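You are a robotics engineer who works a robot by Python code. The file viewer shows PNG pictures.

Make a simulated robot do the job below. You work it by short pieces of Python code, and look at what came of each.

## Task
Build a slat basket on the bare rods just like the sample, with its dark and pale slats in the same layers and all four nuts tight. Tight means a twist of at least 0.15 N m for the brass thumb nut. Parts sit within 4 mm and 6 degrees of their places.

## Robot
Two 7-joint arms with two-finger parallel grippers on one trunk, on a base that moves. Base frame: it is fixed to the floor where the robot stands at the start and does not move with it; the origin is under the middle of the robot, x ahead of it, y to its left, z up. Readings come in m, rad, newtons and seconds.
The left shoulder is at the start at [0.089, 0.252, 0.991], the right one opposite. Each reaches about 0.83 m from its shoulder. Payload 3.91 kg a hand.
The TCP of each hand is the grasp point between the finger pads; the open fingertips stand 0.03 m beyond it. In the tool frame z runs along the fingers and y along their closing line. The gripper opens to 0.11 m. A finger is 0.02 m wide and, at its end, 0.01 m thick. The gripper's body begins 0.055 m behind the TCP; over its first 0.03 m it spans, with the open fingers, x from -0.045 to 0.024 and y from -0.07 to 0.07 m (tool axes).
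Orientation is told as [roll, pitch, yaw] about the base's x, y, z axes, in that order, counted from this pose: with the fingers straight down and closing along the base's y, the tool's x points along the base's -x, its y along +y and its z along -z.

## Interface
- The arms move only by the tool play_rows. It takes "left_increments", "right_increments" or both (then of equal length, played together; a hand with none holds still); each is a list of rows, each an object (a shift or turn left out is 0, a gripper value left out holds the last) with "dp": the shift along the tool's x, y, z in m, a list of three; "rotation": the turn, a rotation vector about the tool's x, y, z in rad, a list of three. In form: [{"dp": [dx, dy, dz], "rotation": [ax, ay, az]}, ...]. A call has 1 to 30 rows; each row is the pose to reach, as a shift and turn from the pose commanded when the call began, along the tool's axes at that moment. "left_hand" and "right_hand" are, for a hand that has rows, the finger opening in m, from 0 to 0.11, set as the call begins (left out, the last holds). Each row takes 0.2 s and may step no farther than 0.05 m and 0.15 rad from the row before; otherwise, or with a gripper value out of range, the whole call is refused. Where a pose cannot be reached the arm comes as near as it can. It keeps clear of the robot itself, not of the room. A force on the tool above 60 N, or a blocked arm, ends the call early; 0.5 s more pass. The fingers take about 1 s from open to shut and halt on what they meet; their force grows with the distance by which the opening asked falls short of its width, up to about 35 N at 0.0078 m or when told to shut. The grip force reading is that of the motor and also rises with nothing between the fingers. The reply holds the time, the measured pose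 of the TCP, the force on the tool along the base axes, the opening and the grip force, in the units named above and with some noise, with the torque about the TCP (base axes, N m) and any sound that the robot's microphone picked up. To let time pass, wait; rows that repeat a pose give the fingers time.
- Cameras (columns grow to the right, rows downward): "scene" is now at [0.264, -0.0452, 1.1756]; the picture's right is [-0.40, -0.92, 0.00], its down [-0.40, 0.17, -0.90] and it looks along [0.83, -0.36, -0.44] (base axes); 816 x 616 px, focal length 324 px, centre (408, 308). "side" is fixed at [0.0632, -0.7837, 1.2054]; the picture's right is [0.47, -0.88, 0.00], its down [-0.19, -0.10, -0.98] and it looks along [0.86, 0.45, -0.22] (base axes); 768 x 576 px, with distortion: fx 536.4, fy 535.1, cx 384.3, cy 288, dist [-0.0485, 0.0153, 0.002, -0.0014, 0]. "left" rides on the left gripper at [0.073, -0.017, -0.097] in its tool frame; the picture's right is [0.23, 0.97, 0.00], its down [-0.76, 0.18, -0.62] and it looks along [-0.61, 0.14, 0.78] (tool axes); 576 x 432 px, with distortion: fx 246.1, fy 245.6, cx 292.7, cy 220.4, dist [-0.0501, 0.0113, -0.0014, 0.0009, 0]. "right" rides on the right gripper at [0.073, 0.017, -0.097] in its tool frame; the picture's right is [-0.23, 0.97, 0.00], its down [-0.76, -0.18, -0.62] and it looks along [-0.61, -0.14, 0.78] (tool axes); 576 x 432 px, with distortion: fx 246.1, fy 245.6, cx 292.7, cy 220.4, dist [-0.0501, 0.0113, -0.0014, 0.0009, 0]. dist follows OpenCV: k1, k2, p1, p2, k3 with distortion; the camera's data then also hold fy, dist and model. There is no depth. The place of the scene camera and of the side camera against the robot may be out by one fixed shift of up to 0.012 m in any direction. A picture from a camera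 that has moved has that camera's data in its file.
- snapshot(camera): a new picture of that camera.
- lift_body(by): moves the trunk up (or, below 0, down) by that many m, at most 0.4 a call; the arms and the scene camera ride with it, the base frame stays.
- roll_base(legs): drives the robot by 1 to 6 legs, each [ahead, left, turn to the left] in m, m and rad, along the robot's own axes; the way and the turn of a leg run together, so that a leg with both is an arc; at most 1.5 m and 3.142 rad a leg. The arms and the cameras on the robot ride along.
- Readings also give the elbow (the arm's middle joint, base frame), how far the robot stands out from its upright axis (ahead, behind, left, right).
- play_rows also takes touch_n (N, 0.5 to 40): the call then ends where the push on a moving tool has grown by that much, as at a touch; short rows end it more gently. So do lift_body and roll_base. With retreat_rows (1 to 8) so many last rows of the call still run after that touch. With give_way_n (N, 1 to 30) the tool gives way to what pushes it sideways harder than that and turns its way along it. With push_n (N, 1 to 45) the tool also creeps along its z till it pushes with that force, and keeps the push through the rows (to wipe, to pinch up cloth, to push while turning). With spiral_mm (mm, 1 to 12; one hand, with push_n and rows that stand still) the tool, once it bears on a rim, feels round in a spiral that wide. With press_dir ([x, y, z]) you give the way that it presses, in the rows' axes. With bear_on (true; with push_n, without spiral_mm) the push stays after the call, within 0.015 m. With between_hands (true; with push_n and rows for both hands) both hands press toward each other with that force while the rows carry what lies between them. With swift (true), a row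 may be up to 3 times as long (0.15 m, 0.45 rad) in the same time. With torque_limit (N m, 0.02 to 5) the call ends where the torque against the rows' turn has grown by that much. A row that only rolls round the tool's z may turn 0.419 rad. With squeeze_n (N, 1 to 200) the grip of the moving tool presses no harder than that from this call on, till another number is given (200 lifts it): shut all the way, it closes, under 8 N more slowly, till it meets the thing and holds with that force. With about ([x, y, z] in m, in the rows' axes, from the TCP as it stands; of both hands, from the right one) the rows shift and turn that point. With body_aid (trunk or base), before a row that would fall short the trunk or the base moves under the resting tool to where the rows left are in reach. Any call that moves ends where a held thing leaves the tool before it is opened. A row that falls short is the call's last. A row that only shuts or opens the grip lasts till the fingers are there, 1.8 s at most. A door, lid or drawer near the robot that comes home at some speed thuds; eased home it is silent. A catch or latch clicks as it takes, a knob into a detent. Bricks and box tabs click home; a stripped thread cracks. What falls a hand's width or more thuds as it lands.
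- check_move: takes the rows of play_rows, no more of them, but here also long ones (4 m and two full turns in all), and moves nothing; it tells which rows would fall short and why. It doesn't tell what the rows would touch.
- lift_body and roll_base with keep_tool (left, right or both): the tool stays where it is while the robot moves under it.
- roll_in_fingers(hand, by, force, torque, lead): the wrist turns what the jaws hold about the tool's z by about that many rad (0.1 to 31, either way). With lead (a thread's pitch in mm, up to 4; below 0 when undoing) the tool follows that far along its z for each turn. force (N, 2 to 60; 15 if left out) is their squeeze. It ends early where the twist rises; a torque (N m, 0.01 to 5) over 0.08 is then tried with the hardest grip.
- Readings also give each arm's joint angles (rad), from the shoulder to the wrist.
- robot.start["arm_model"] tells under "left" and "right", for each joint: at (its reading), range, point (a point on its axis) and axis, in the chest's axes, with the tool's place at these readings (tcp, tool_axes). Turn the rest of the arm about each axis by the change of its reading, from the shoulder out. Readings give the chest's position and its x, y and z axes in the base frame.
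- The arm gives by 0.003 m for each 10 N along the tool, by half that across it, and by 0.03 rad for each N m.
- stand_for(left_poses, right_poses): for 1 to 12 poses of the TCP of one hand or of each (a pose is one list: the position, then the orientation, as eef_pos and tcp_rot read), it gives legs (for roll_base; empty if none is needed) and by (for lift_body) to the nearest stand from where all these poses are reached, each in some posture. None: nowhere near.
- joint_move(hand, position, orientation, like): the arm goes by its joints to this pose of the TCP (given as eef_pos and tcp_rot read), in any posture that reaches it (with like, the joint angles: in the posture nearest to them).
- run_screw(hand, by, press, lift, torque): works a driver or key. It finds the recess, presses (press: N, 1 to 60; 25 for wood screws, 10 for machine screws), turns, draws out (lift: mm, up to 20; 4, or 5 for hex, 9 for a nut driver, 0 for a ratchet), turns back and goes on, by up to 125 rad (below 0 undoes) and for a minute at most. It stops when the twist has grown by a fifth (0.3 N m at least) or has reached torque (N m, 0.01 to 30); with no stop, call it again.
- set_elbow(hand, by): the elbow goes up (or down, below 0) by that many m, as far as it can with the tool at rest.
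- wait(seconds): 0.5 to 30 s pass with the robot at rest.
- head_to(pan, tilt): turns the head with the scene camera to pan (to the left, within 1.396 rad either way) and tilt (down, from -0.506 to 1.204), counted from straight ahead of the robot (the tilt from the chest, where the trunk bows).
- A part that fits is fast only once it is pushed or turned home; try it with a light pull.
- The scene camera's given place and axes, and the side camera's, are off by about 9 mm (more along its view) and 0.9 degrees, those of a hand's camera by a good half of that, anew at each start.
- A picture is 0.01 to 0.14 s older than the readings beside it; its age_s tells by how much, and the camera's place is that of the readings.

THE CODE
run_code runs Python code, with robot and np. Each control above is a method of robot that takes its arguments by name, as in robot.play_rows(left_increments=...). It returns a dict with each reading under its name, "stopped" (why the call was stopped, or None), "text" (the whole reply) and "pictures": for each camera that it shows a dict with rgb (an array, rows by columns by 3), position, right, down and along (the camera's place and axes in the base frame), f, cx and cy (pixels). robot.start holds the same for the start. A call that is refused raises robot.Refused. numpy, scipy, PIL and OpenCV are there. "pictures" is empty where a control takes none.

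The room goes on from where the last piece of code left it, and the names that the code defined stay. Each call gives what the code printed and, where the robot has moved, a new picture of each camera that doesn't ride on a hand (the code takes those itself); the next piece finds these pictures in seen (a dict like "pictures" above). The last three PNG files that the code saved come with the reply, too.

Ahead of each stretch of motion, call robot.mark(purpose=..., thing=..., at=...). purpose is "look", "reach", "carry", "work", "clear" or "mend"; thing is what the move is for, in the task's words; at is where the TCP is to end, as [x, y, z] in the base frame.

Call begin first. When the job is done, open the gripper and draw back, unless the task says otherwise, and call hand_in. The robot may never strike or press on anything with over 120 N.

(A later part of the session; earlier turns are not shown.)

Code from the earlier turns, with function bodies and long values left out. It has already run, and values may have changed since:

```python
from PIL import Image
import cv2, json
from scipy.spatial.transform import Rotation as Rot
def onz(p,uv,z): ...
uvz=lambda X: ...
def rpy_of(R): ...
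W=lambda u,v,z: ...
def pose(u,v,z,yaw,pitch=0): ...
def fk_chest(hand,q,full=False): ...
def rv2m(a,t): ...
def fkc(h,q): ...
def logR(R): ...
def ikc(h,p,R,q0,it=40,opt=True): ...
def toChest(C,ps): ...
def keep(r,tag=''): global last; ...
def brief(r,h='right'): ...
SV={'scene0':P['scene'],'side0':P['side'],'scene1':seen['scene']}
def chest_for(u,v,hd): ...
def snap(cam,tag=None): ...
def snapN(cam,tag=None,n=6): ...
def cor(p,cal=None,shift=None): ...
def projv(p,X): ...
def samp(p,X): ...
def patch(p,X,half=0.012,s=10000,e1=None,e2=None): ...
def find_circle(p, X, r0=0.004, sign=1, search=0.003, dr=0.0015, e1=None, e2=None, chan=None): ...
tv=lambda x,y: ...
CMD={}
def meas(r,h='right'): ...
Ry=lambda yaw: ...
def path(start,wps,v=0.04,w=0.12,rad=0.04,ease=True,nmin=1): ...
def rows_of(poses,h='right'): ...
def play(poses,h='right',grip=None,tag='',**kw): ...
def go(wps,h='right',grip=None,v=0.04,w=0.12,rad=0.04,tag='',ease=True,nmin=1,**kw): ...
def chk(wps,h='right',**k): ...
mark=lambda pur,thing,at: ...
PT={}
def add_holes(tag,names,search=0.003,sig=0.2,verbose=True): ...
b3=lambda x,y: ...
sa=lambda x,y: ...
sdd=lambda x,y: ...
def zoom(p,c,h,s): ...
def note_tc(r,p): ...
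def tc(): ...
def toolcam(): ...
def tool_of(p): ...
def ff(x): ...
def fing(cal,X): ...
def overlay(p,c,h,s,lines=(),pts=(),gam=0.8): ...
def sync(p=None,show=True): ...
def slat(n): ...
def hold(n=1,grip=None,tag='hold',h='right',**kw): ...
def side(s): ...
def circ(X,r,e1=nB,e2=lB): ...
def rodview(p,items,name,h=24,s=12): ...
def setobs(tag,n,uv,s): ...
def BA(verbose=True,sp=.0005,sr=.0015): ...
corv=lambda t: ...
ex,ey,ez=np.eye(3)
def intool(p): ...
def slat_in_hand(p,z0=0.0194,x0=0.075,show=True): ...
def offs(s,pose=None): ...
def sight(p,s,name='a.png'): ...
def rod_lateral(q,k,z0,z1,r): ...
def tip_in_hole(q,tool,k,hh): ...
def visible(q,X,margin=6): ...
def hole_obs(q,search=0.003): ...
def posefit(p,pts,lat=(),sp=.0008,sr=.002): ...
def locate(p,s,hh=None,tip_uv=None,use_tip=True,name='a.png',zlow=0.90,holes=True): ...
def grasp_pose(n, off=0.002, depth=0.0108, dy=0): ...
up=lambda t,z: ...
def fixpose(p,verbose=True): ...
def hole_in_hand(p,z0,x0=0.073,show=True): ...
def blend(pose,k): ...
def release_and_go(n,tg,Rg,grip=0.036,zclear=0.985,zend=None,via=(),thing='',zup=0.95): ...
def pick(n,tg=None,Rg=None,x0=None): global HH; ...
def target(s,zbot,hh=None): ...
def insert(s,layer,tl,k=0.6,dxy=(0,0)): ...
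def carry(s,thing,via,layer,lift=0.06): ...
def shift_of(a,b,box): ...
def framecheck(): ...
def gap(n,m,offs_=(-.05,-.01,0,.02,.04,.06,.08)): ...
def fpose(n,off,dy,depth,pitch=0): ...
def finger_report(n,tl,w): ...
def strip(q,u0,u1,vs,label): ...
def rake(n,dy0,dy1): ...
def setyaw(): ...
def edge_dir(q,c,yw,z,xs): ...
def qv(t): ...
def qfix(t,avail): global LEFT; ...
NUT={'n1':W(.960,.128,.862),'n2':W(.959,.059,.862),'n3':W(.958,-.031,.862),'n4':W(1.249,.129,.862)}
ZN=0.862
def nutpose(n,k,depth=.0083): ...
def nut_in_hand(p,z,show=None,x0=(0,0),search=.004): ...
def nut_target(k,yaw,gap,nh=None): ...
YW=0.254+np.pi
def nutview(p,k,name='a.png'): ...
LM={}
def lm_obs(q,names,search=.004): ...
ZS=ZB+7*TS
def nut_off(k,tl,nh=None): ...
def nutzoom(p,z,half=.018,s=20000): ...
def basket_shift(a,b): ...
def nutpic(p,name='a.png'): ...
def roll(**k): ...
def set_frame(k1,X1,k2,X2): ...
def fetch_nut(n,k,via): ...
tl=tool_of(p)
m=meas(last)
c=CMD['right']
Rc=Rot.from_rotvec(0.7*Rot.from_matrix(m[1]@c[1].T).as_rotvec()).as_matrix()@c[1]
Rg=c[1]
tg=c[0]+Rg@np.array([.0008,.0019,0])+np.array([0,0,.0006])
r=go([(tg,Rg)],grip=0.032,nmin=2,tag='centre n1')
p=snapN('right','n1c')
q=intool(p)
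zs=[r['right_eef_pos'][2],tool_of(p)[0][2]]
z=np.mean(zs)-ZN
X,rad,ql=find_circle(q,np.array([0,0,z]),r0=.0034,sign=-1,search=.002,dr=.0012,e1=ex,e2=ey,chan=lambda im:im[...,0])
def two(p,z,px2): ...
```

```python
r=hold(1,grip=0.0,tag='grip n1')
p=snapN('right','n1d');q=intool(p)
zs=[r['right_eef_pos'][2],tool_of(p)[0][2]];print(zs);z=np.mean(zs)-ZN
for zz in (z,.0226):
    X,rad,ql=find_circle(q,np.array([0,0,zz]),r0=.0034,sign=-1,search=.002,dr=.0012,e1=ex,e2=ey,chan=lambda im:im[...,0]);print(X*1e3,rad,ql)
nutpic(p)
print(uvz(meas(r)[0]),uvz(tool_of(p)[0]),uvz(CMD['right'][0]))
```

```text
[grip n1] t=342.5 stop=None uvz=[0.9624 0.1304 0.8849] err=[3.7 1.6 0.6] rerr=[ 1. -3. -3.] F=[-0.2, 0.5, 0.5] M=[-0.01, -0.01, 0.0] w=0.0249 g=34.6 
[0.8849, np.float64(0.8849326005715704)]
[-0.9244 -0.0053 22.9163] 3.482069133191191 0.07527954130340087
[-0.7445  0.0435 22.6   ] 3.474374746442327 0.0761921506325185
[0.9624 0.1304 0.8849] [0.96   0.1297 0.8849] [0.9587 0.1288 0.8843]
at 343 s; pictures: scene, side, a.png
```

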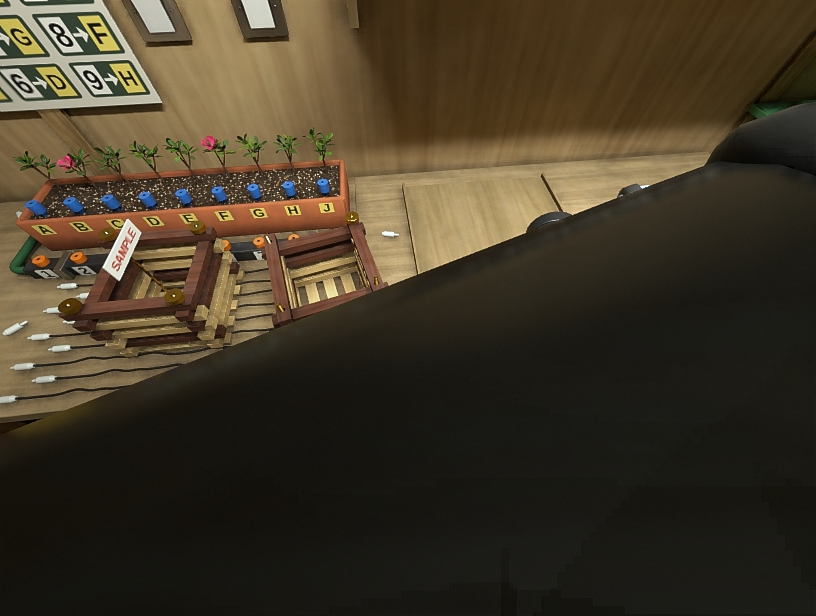

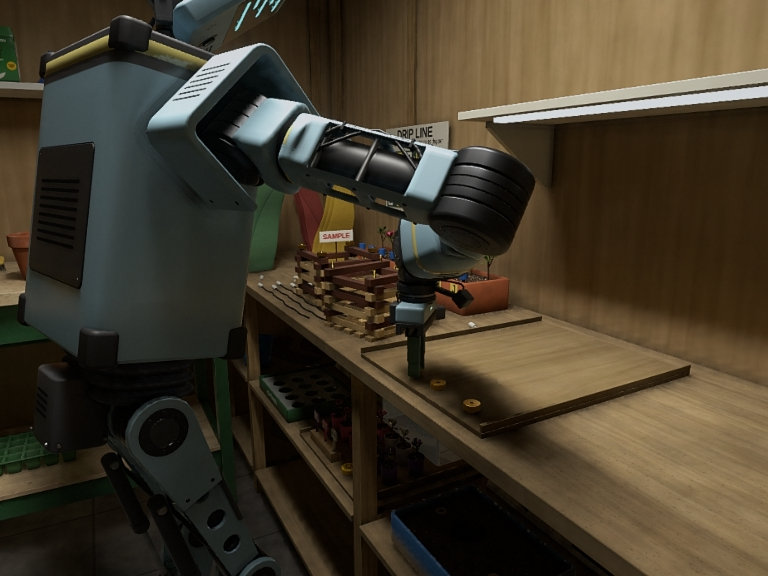

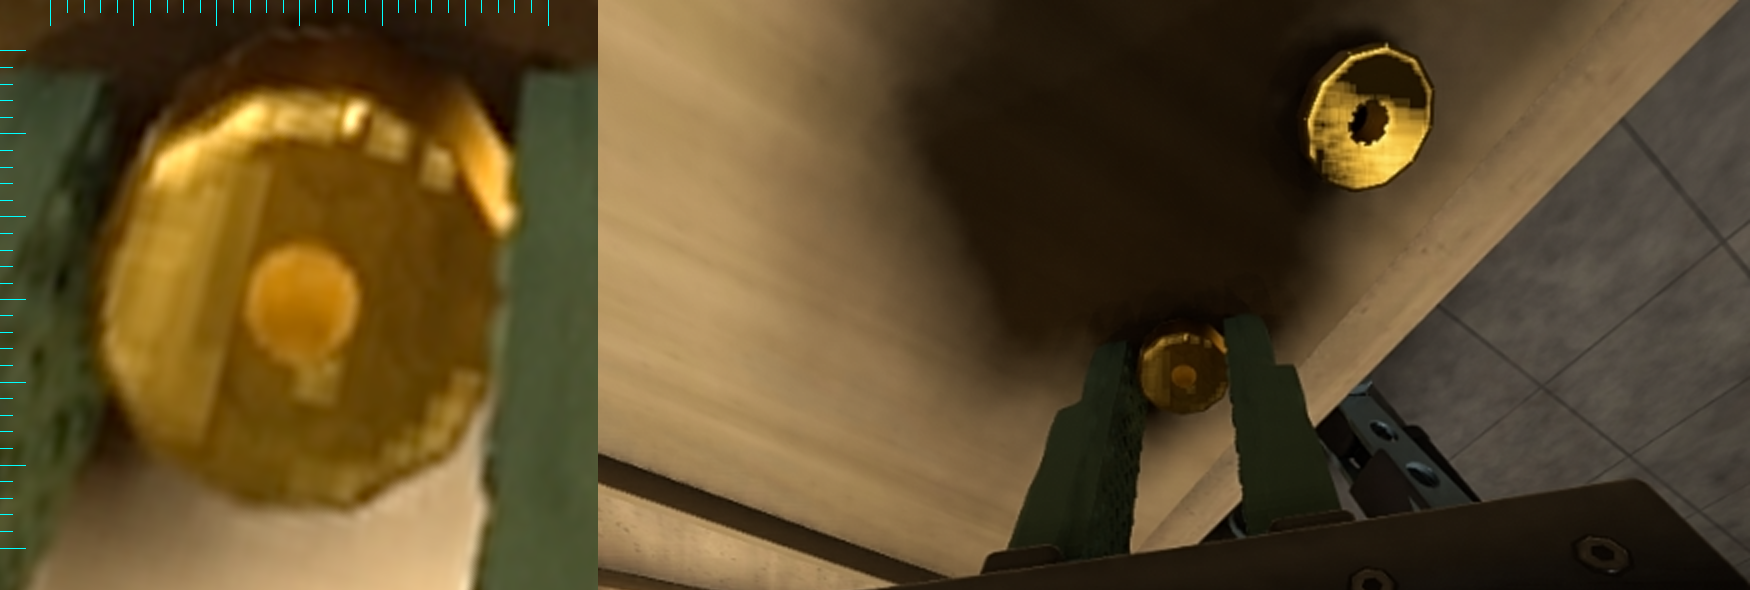

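```python
NH=np.array([-.0007,0,.0226])
c=CMD['right'];m=meas(last)
tgt,Rt=nut_target('NL',YW,.026)
print(uvz(tgt))
wp=[(up(c[0],.91),c[1],.02),(W(.995,.17,.97),Ry(2.55),.05),(W(1.0,.29,1.062),Ry(2.9),.06),(tgt,Rt)]
chk(wp,w=.14)
print(last['right_elbow'],last['right_joint angles'])
am=robot.start['arm_model']['right'];print(am)
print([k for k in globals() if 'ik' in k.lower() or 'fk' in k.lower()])
```

```text
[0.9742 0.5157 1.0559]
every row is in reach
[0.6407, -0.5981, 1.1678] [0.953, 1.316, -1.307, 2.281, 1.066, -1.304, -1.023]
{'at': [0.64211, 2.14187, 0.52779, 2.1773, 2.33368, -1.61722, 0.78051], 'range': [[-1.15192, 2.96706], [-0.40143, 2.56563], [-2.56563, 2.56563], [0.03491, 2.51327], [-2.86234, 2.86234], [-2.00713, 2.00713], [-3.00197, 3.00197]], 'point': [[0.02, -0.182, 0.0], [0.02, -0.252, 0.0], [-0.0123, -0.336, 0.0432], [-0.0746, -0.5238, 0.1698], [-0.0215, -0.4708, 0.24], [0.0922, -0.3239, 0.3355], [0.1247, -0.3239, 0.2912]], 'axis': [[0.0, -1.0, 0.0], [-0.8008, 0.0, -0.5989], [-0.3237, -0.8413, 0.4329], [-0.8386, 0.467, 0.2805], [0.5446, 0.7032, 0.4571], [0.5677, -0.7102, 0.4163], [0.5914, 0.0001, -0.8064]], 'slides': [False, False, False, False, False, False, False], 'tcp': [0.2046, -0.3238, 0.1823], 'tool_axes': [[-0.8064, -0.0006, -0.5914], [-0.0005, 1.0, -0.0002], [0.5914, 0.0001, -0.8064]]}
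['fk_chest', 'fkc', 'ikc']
at 343 s; pictures: scene, side
```

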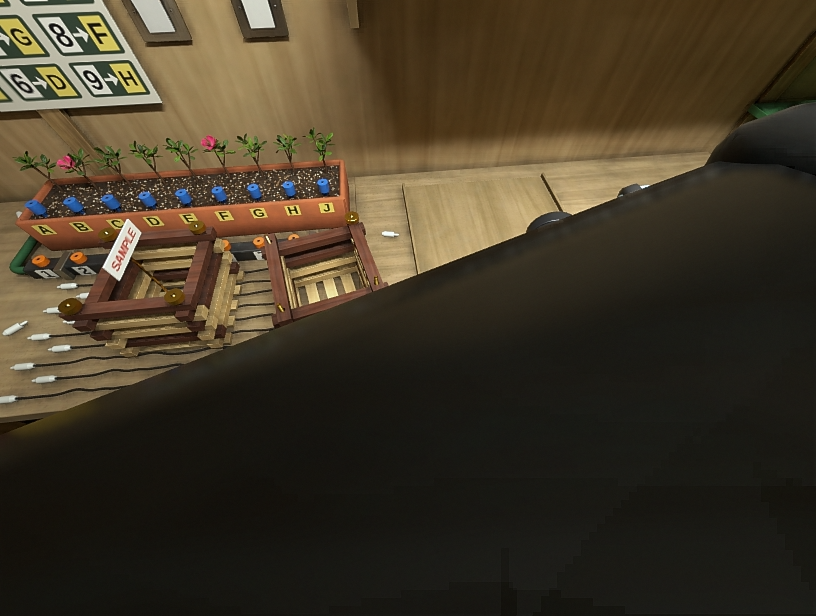

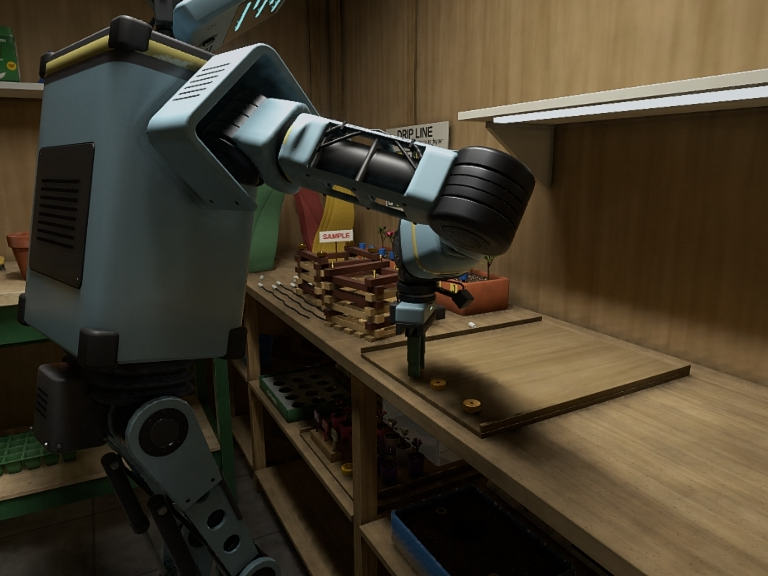

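```python
mark('carry','brass thumb nut',tgt)
r=go(wp,w=.14,tag='n1 to NL');brief(r)
p=snapN('right','n1e');nutview(p,'NL');nut_off('NL',tool_of(p));nut_off('NL',meas(r))
Image.fromarray(p['rgb']).resize((1152,864),Image.BICUBIC).save('b.png')
```

```text
[n1 to NL] t=345.7 stop=None uvz=[0.9754 0.5168 1.0571] err=[1.1 1.2 1.2] rerr=[-9. -0.  0.] F=[-0.4, -0.3, -0.3] M=[0.0, 0.0, -0.01] w=0.0249 g=35.3 
t 345.7 stop: None | uvz [0.9754 0.5168 1.0571] rot [0.008 0.003 2.817] F [-0.4, -0.3, -0.3] M [0.0, 0.0, -0.01] w 0.0249 35.3 q [1.625, 0.133, -1.384, 1.606, 1.426, -1.747, -1.627]
(263, 123)
  hub - rod tip uvz mm [-1.3  0.5 29.4] | actual-cmd [-1.4  0.7  3.4] [-7.  -4.4 -0.3]
  hub - rod tip uvz mm [ 1.3  0.9 27.2] | actual-cmd [1.1 1.2 1.2] [-7.  -4.9  0.4]
at 346 s; pictures: scene, side, a.png, b.png
```

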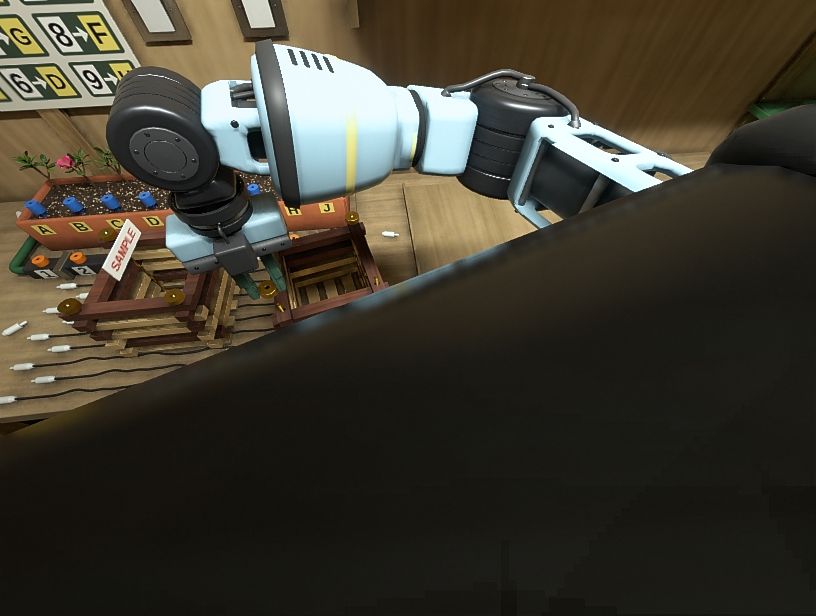

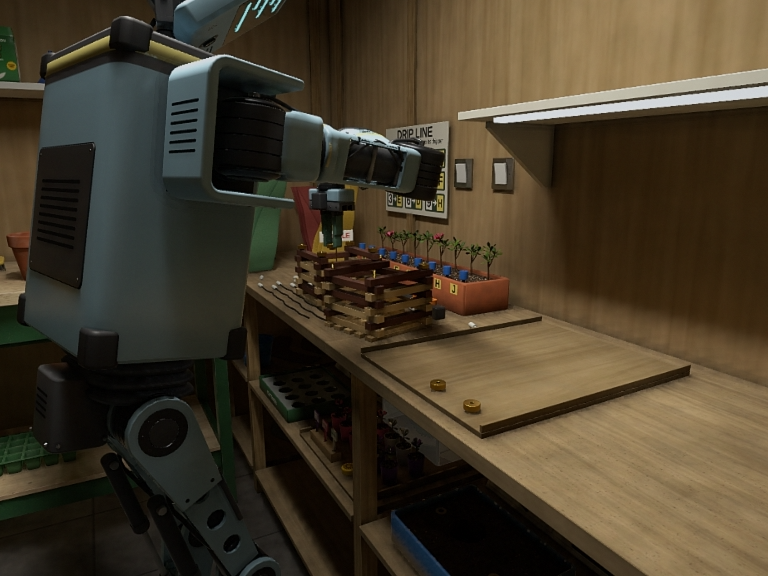

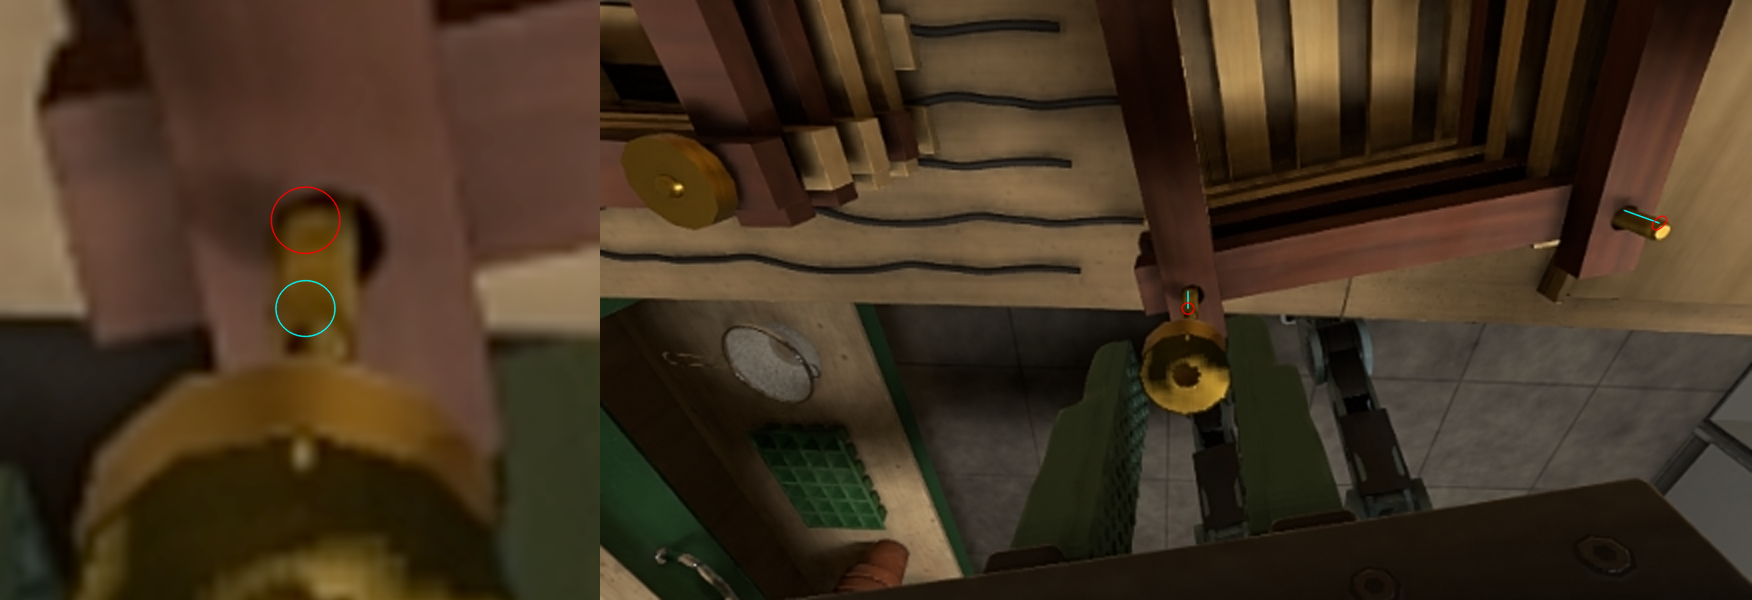

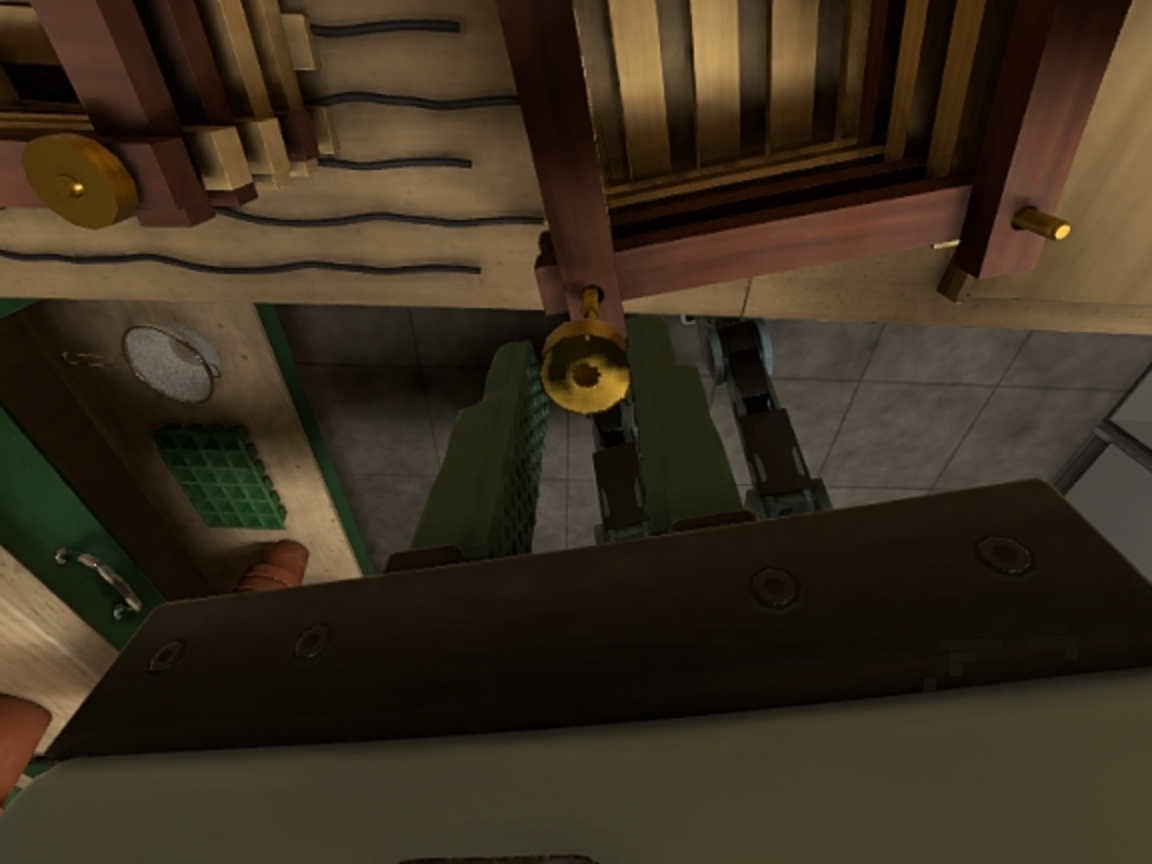

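```python
q=cor(p)
def zz(p,c,h,s=16,g=1.0):
    x0,y0=int(c[0]-h),int(c[1]-h)
    a=cv2.resize(p['rgb'][y0:y0+2*h,x0:x0+2*h],None,fx=s,fy=s,interpolation=cv2.INTER_CUBIC).astype('f4')
    a=(255*np.clip(a*g/255,0,1)**.8).astype('u1').copy()
    for k in range(2*h):
        X=x0+k;Y=y0+k;o=int((k+.5)*s)
        cv2.line(a,(o,0),(o,14 if X%5==0 else 6),(0,255,255),1);cv2.line(a,(0,o),(14 if Y%5==0 else 6,o),(0,255,255),1)
        if X%5==0:cv2.putText(a,str(X),(o-12,28),0,.4,(0,255,255),1)
        if Y%5==0:cv2.putText(a,str(Y),(16,o+4),0,.4,(0,255,255),1)
    print('origin',x0,y0,'scale',s,': px = x0 + X/s - .5');return a
Image.fromarray(np.hstack([zz(p,(296,152),18,16,1.4),zz(p,(520,112),18,16,1.4),zz(p,(38,92),18,16,1.4)])).save('a.png')
print({k:uvz(v) for k,v in LM.items()})
for k in('NL','NR'):print(k,projv(q,PT['t'+k]),projv(q,up(PT['t'+k],ZS)))
```

```text
origin 278 134 scale 16 : px = x0 + X/s - .5
origin 502 94 scale 16 : px = x0 + X/s - .5
origin 20 74 scale 16 : px = x0 + X/s - .5
{'z9': array([1.2217, 0.4666, 0.8852]), 'z8': array([1.2228, 0.5406, 0.8847]), 'z7': array([1.2227, 0.6137, 0.8859]), 'z6': array([1.2232, 0.6869, 0.8863]), 'n1': array([0.9595, 0.1307, 0.862 ]), 'n2': array([0.9589, 0.0607, 0.862 ]), 'n3': array([ 0.9577, -0.03  ,  0.862 ])}
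NL [293.5007 153.8257] [293.5116 145.0051]
NR [529.1918 111.0324] [511.4809 104.6825]
at 346 s; pictures: a.png
```

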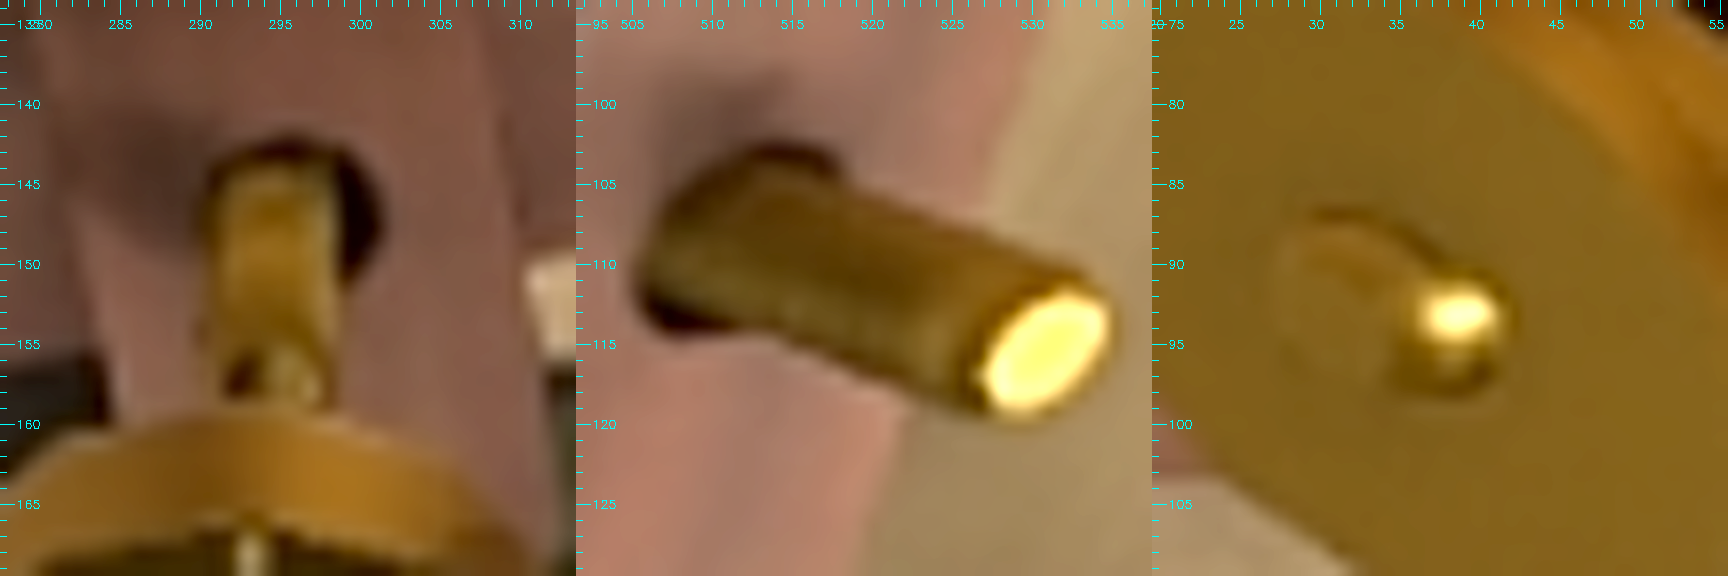

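```python
pts=[(up(PT['tNL'],ZS),np.array([294.7,147.5]),.4),(PT['tNL'],np.array([294.7,157.6]),.7),(PT['tNR'],np.array([530.8,115.4]),.5),(up(PT['tNR'],ZS),np.array([512.5,108.8]),.7)]
for sp in(.002,.004):
    q2,tl,sol=posefit(p,pts,sp=sp)
    print((uvz(sol.x[:3])*1e3).round(1),(sol.x[3:]*1e3).round(1),sol.fun[6:].round(1));nut_off('NL',tl)
# scene camera cross-check
ps=snapN('scene','sNL');qs=cor(ps)
X=tl[0]+tl[1]@NH
print(projv(qs,X),projv(qs,PT['tNL']),projv(qs,PT['tNR']))
Image.fromarray(np.hstack([zz(ps,(270,298),22,14,1.6),zz(ps,(376,280),22,14,1.6)])).save('a.png')
```

```text
[ 1.8  0.9 -1.4] [ 0.6 -0.2  1.7] [ 0.   1.5  0.1 -0.6 -0.4 -0.5  0.4 -0.5]
  hub - rod tip uvz mm [ 0.5  1.4 28. ] | actual-cmd [0.3 1.6 2. ] [-6.3 -4.3  1.5]
[ 1.8  0.9 -1.5] [ 0.5 -0.1  1.6] [ 0.   1.6  0.1 -0.5 -0.4 -0.5  0.5 -0.5]
  hub - rod tip uvz mm [ 0.5  1.4 28. ] | actual-cmd [0.3 1.6 2. ] [-6.5 -4.2  1.4]
[267.3488 287.72  ] [278.4867 304.2768] [376.0765 276.4978]
origin 248 276 scale 14 : px = x0 + X/s - .5
origin 354 258 scale 14 : px = x0 + X/s - .5
at 346 s; pictures: a.png
```

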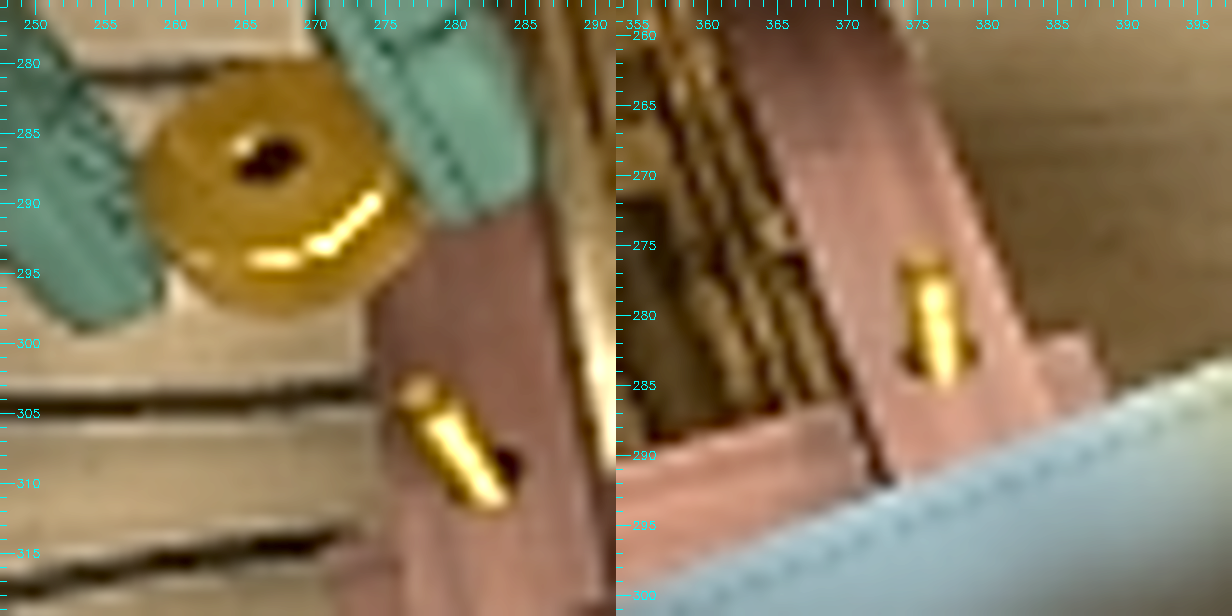

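```python
blend(tl,0.8)
nh=NH*np.array([.6,1,1])
t1,R1=nut_target('NL',YW,.012,nh);t2,_=nut_target('NL',YW,-.015,nh)
mark('carry','brass thumb nut',t2)
r=go([(t1,R1,.006),(t2,R1)],v=.005,ease=False,touch_n=2.5,tag='n1 on rod');brief(r)
p=snapN('right','n1f');nutpic(p);nut_off('NL',meas(r));print(r['text'][:400])
```

```text
[n1 on rod] t=348.2 stop=stopped in row 9 (right hand): the force on the tool changed by as much as was asked; the commanded pose now lies on the row's line, as far along as the tool got uvz=[0.9755 0.5168 1.0178] err=[1.5 1.2 2.9] rerr=[ 4. -3.  0.] F=[0.0, -0.9, 0.4] M=[-0.01, 0.0, 0.0] w=0.0249 g=35.1 
t 348.2 stop: stopped in row 9 (right hand): the force on the tool changed by as much as was asked; the commanded pose now lies on the row's line, as far along as the tool got | uvz [0.9755 0.5168 1.0178] rot [-0.005  0.001  2.817] F [0.0, -0.9, 0.4] M [-0.01, 0.0, 0.0] w 0.0249 35.1 q [1.557, 0.147, -1.426, 1.609, 1.363, -1.684, -1.639]
  hub - rod tip uvz mm [  1.2   1.3 -12.1] | actual-cmd [0. 0. 0.] [0. 0. 0.]
clock: 348.2
left_eef_pos: [1.0475, 0.2747, 1.2001]
left_tcp_rot: [-0.005, -0.004, -0.26]
left_force: [0.6, 1.0, 0.1]
left_moment: [-0.05, -0.02, 0.04]
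left_gripper_width: 0.11
left_grasp_force: 0.0
left_joint angles: [1.447, 1.449, -0.674, 2.297, -1.194, 2.012, -2.227]
left_elbow: [0.9166, 0.5141, 1.2469]
right_eef_pos: [1.0993, -0.1012, 1.0178]
right_tcp_rot: [-0.005, 0.001, 2.817]
right_force:
at 348 s; pictures: scene, side, a.png
```

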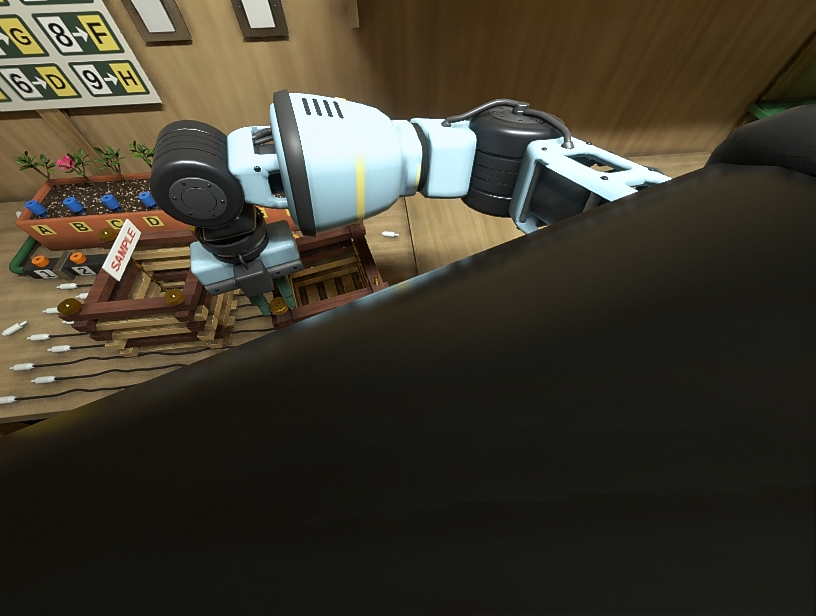

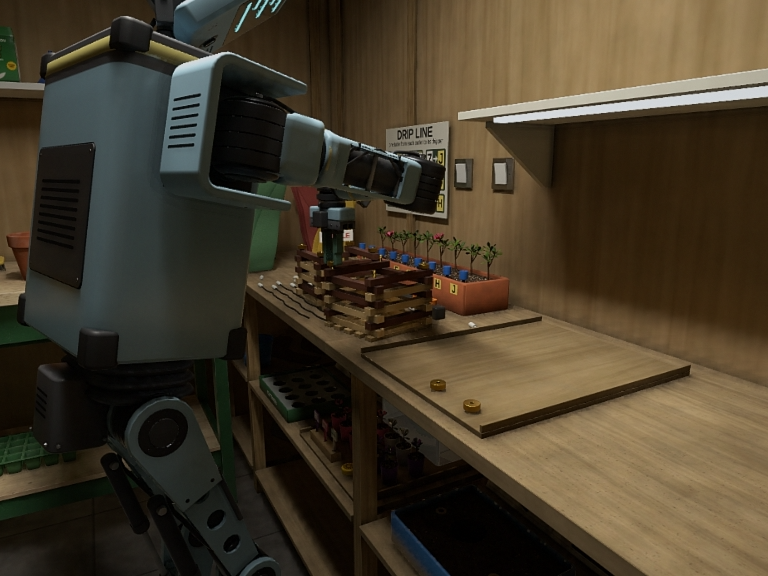

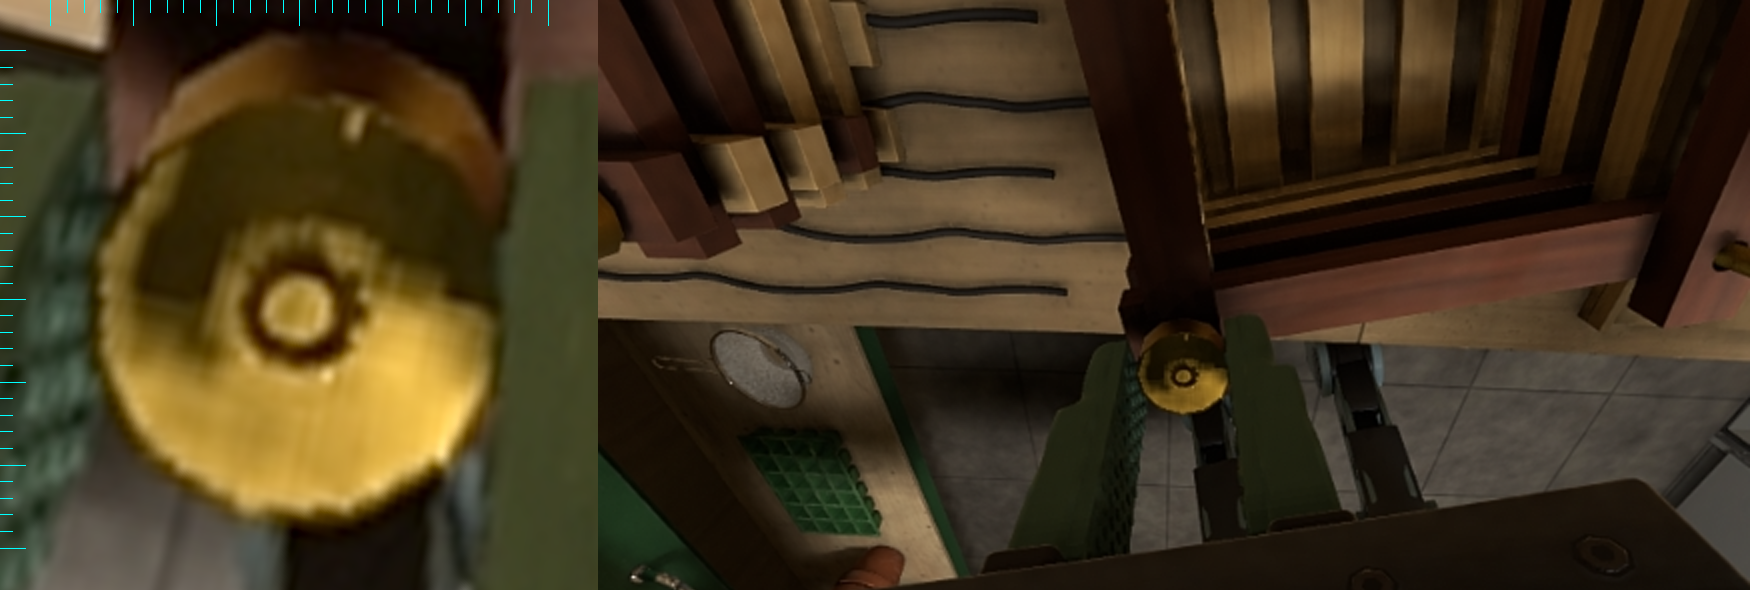

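```python
mark('work','brass thumb nut',up(CMD['right'][0],1.0135))
r=roll(by=31,force=15,lead=1.0,torque=0.3)
p=snapN('right','n1g');nutpic(p)
```

```text
clock: 407.2
right_eef_pos: [1.0991, -0.1017, 1.0151]
right_tcp_rot: [0.001, -0.003, -1.559]
right_force: [0.0, 0.2, -1.3]
right_mean force: [-0.08, 0.21, 0.17]
right_moment: [0.01, -0.02, 0.01]
right_gripper_width: 0.039
right_grasp_force: 0.1
right_joint angles: [1.246, 0.035, -1.059, 1.6, 1.0, -2.011, 2.599]
right_elbow: [0.9347, -0.3342, 1.0907]
fingers rolled: 20.071
strokes: 7
fingertips over slat mm 6.7 [0.9756 0.5163 1.0151]
at 407 s; pictures: scene, side, a.png
```

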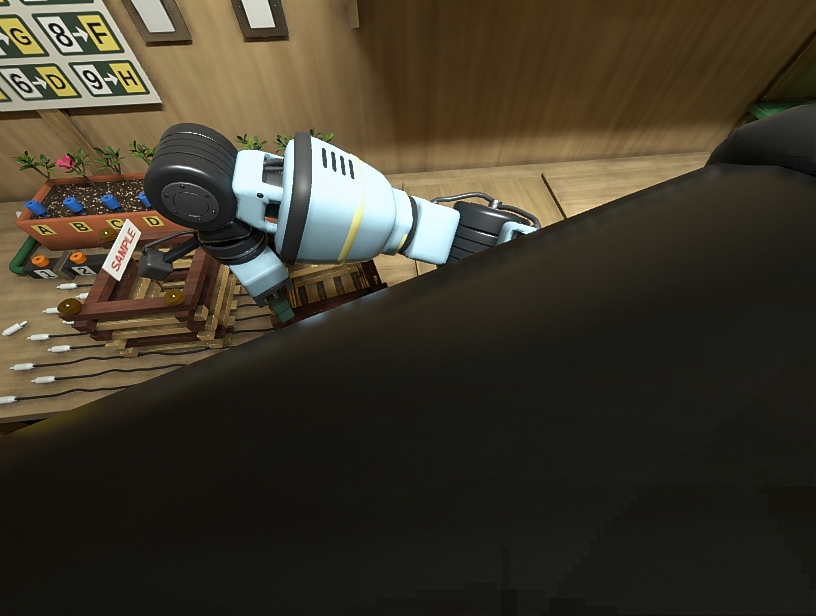

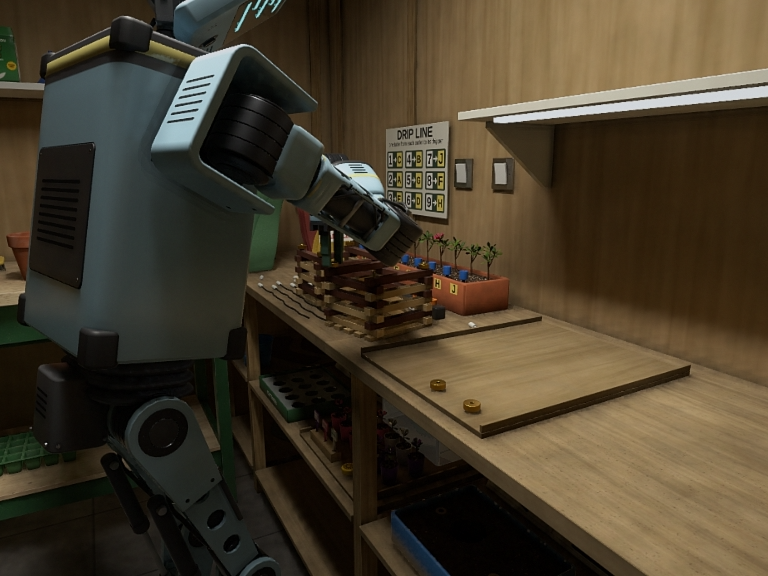

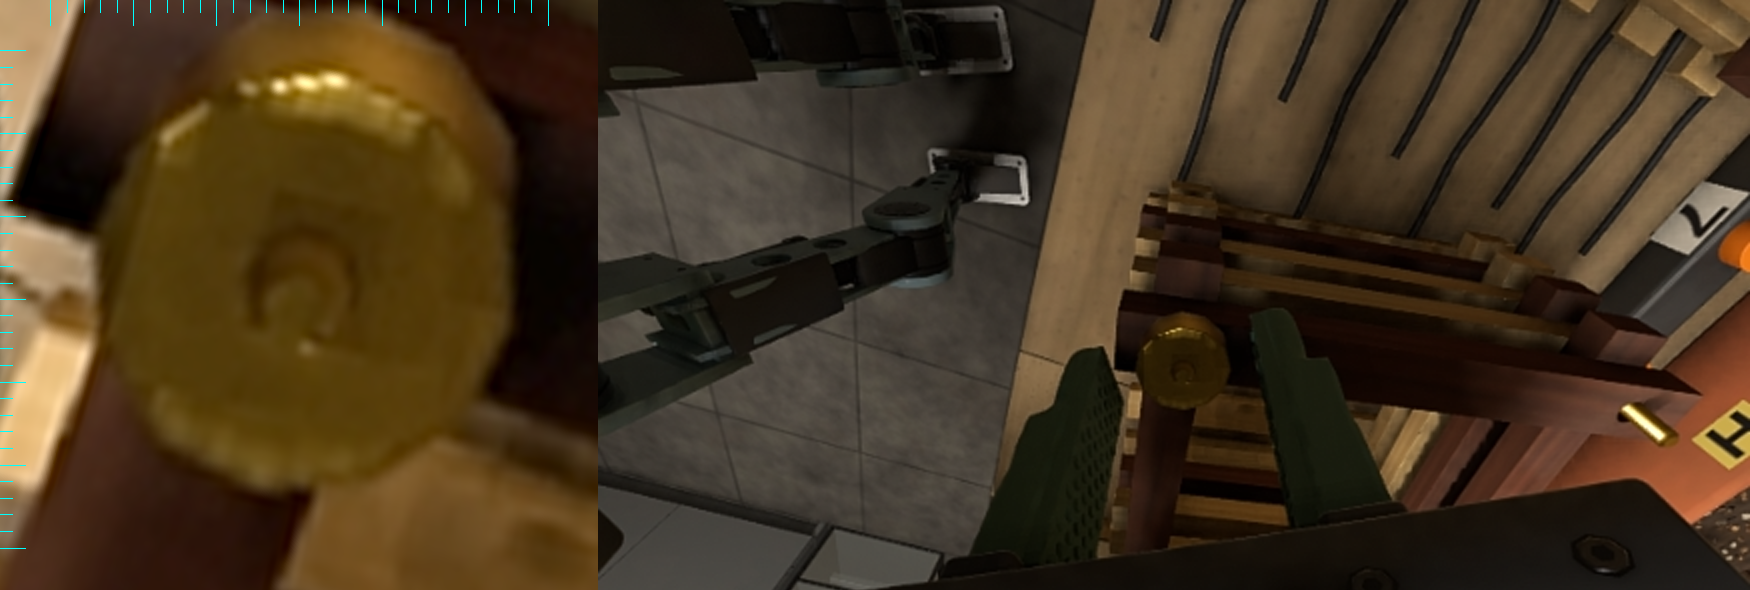

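```python
mark('work','brass thumb nut',up(CMD['right'][0],1.0135))
r=roll(by=20,force=15,lead=1.0,torque=0.3)
p=snapN('right','n1h');nutpic(p)
```

```text
clock: 469.8
right_eef_pos: [1.0987, -0.1007, 1.0144]
right_tcp_rot: [-0.004, -0.002, -1.566]
right_force: [-0.3, 0.2, 0.5]
right_mean force: [-0.04, 0.06, -0.3]
right_moment: [0.0, 0.01, 0.01]
right_gripper_width: 0.0395
right_grasp_force: 0.0
right_joint angles: [1.246, 0.033, -1.059, 1.595, 1.0, -2.009, 2.604]
right_elbow: [0.9347, -0.3342, 1.0907]
fingers rolled: 15.708
strokes: 6
fingertips over slat mm 6.0 [0.9747 0.5169 1.0144]
at 470 s; pictures: scene, side, a.png
```

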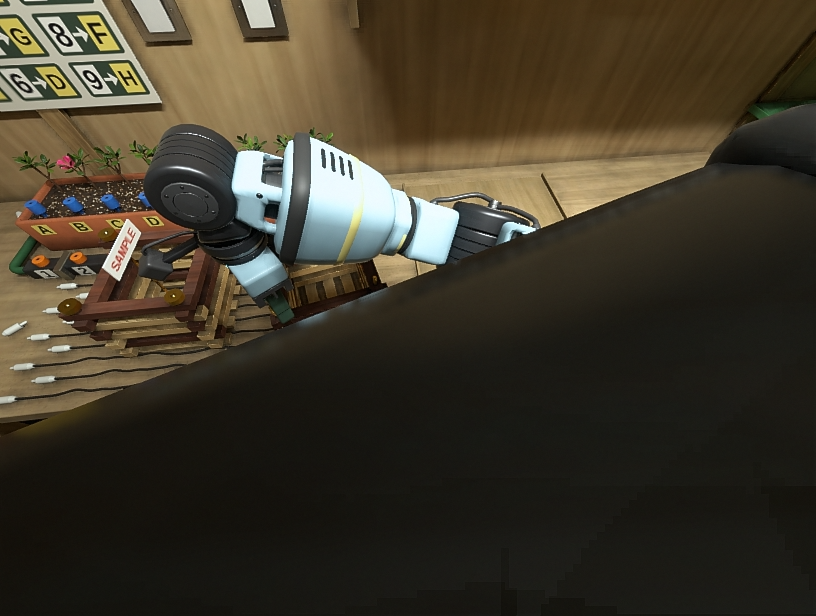

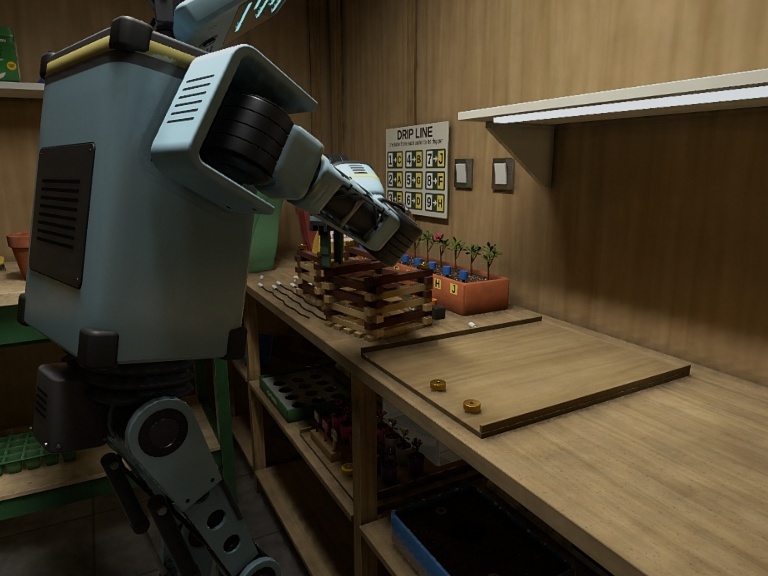

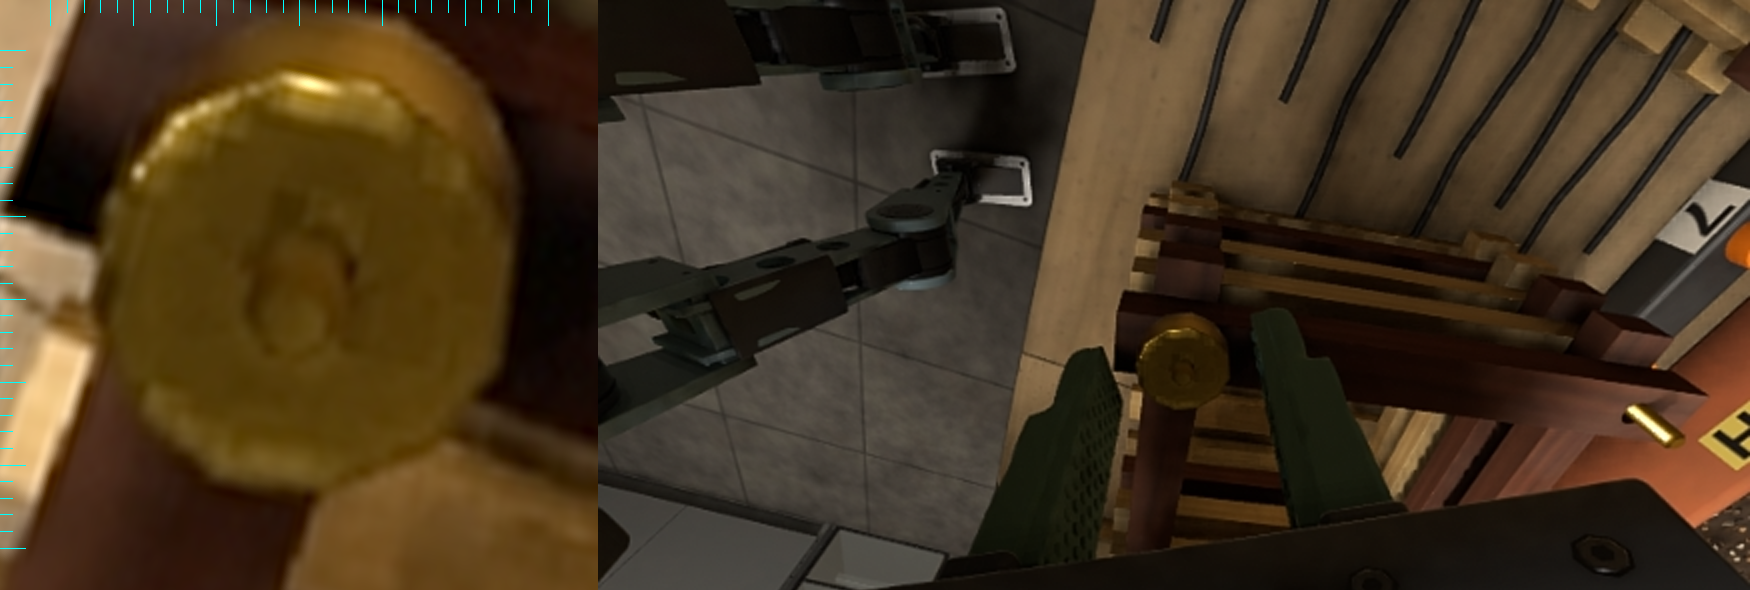

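```python
print(r['text']);print(r['stopped']);print([k for k in r])
def nz2(p,z=.0232):
    a=patch(intool(p),np.array([0,0,z]),.018,16000,ey,-ex);a=np.clip(a*230/np.percentile(a[150:430,150:430],99.9),0,255);return a.astype('u1')
Image.fromarray(np.hstack([nz2(SV[k]) for k in('n1g','n1h','n4i')])).save('a.png')
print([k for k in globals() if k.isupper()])
```

```text
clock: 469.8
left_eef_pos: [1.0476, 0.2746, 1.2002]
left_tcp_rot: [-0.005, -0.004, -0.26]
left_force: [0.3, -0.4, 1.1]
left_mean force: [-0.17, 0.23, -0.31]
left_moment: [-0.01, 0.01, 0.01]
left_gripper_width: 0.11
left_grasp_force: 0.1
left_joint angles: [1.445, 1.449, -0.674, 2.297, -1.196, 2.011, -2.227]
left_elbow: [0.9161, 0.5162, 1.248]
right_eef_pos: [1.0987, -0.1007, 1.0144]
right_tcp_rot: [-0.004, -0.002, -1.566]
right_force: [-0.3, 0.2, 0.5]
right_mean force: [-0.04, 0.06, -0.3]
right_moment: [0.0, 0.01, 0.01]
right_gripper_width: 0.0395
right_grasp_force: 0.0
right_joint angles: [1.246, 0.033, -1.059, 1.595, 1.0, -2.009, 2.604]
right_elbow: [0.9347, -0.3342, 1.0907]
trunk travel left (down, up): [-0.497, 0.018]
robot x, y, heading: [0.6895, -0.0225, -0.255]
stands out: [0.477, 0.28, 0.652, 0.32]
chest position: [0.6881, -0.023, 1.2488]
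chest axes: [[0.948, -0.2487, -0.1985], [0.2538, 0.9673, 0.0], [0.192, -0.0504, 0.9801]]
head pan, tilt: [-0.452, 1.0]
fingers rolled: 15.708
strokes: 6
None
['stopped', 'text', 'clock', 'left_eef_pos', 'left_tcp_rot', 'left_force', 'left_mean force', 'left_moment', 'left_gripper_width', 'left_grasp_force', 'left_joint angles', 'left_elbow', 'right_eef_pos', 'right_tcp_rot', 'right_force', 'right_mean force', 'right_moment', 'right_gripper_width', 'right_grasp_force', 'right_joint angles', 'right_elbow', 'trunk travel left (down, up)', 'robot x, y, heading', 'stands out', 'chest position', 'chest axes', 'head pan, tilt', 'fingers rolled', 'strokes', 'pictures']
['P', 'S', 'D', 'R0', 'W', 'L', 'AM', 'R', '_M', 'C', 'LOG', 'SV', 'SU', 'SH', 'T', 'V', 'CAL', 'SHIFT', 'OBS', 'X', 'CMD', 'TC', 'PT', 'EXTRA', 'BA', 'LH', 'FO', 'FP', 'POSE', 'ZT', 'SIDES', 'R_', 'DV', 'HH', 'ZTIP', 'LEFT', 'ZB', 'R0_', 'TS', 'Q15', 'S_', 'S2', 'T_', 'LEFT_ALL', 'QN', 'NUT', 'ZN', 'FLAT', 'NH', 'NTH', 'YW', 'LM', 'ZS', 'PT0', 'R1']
at 470 s; pictures: a.png
```

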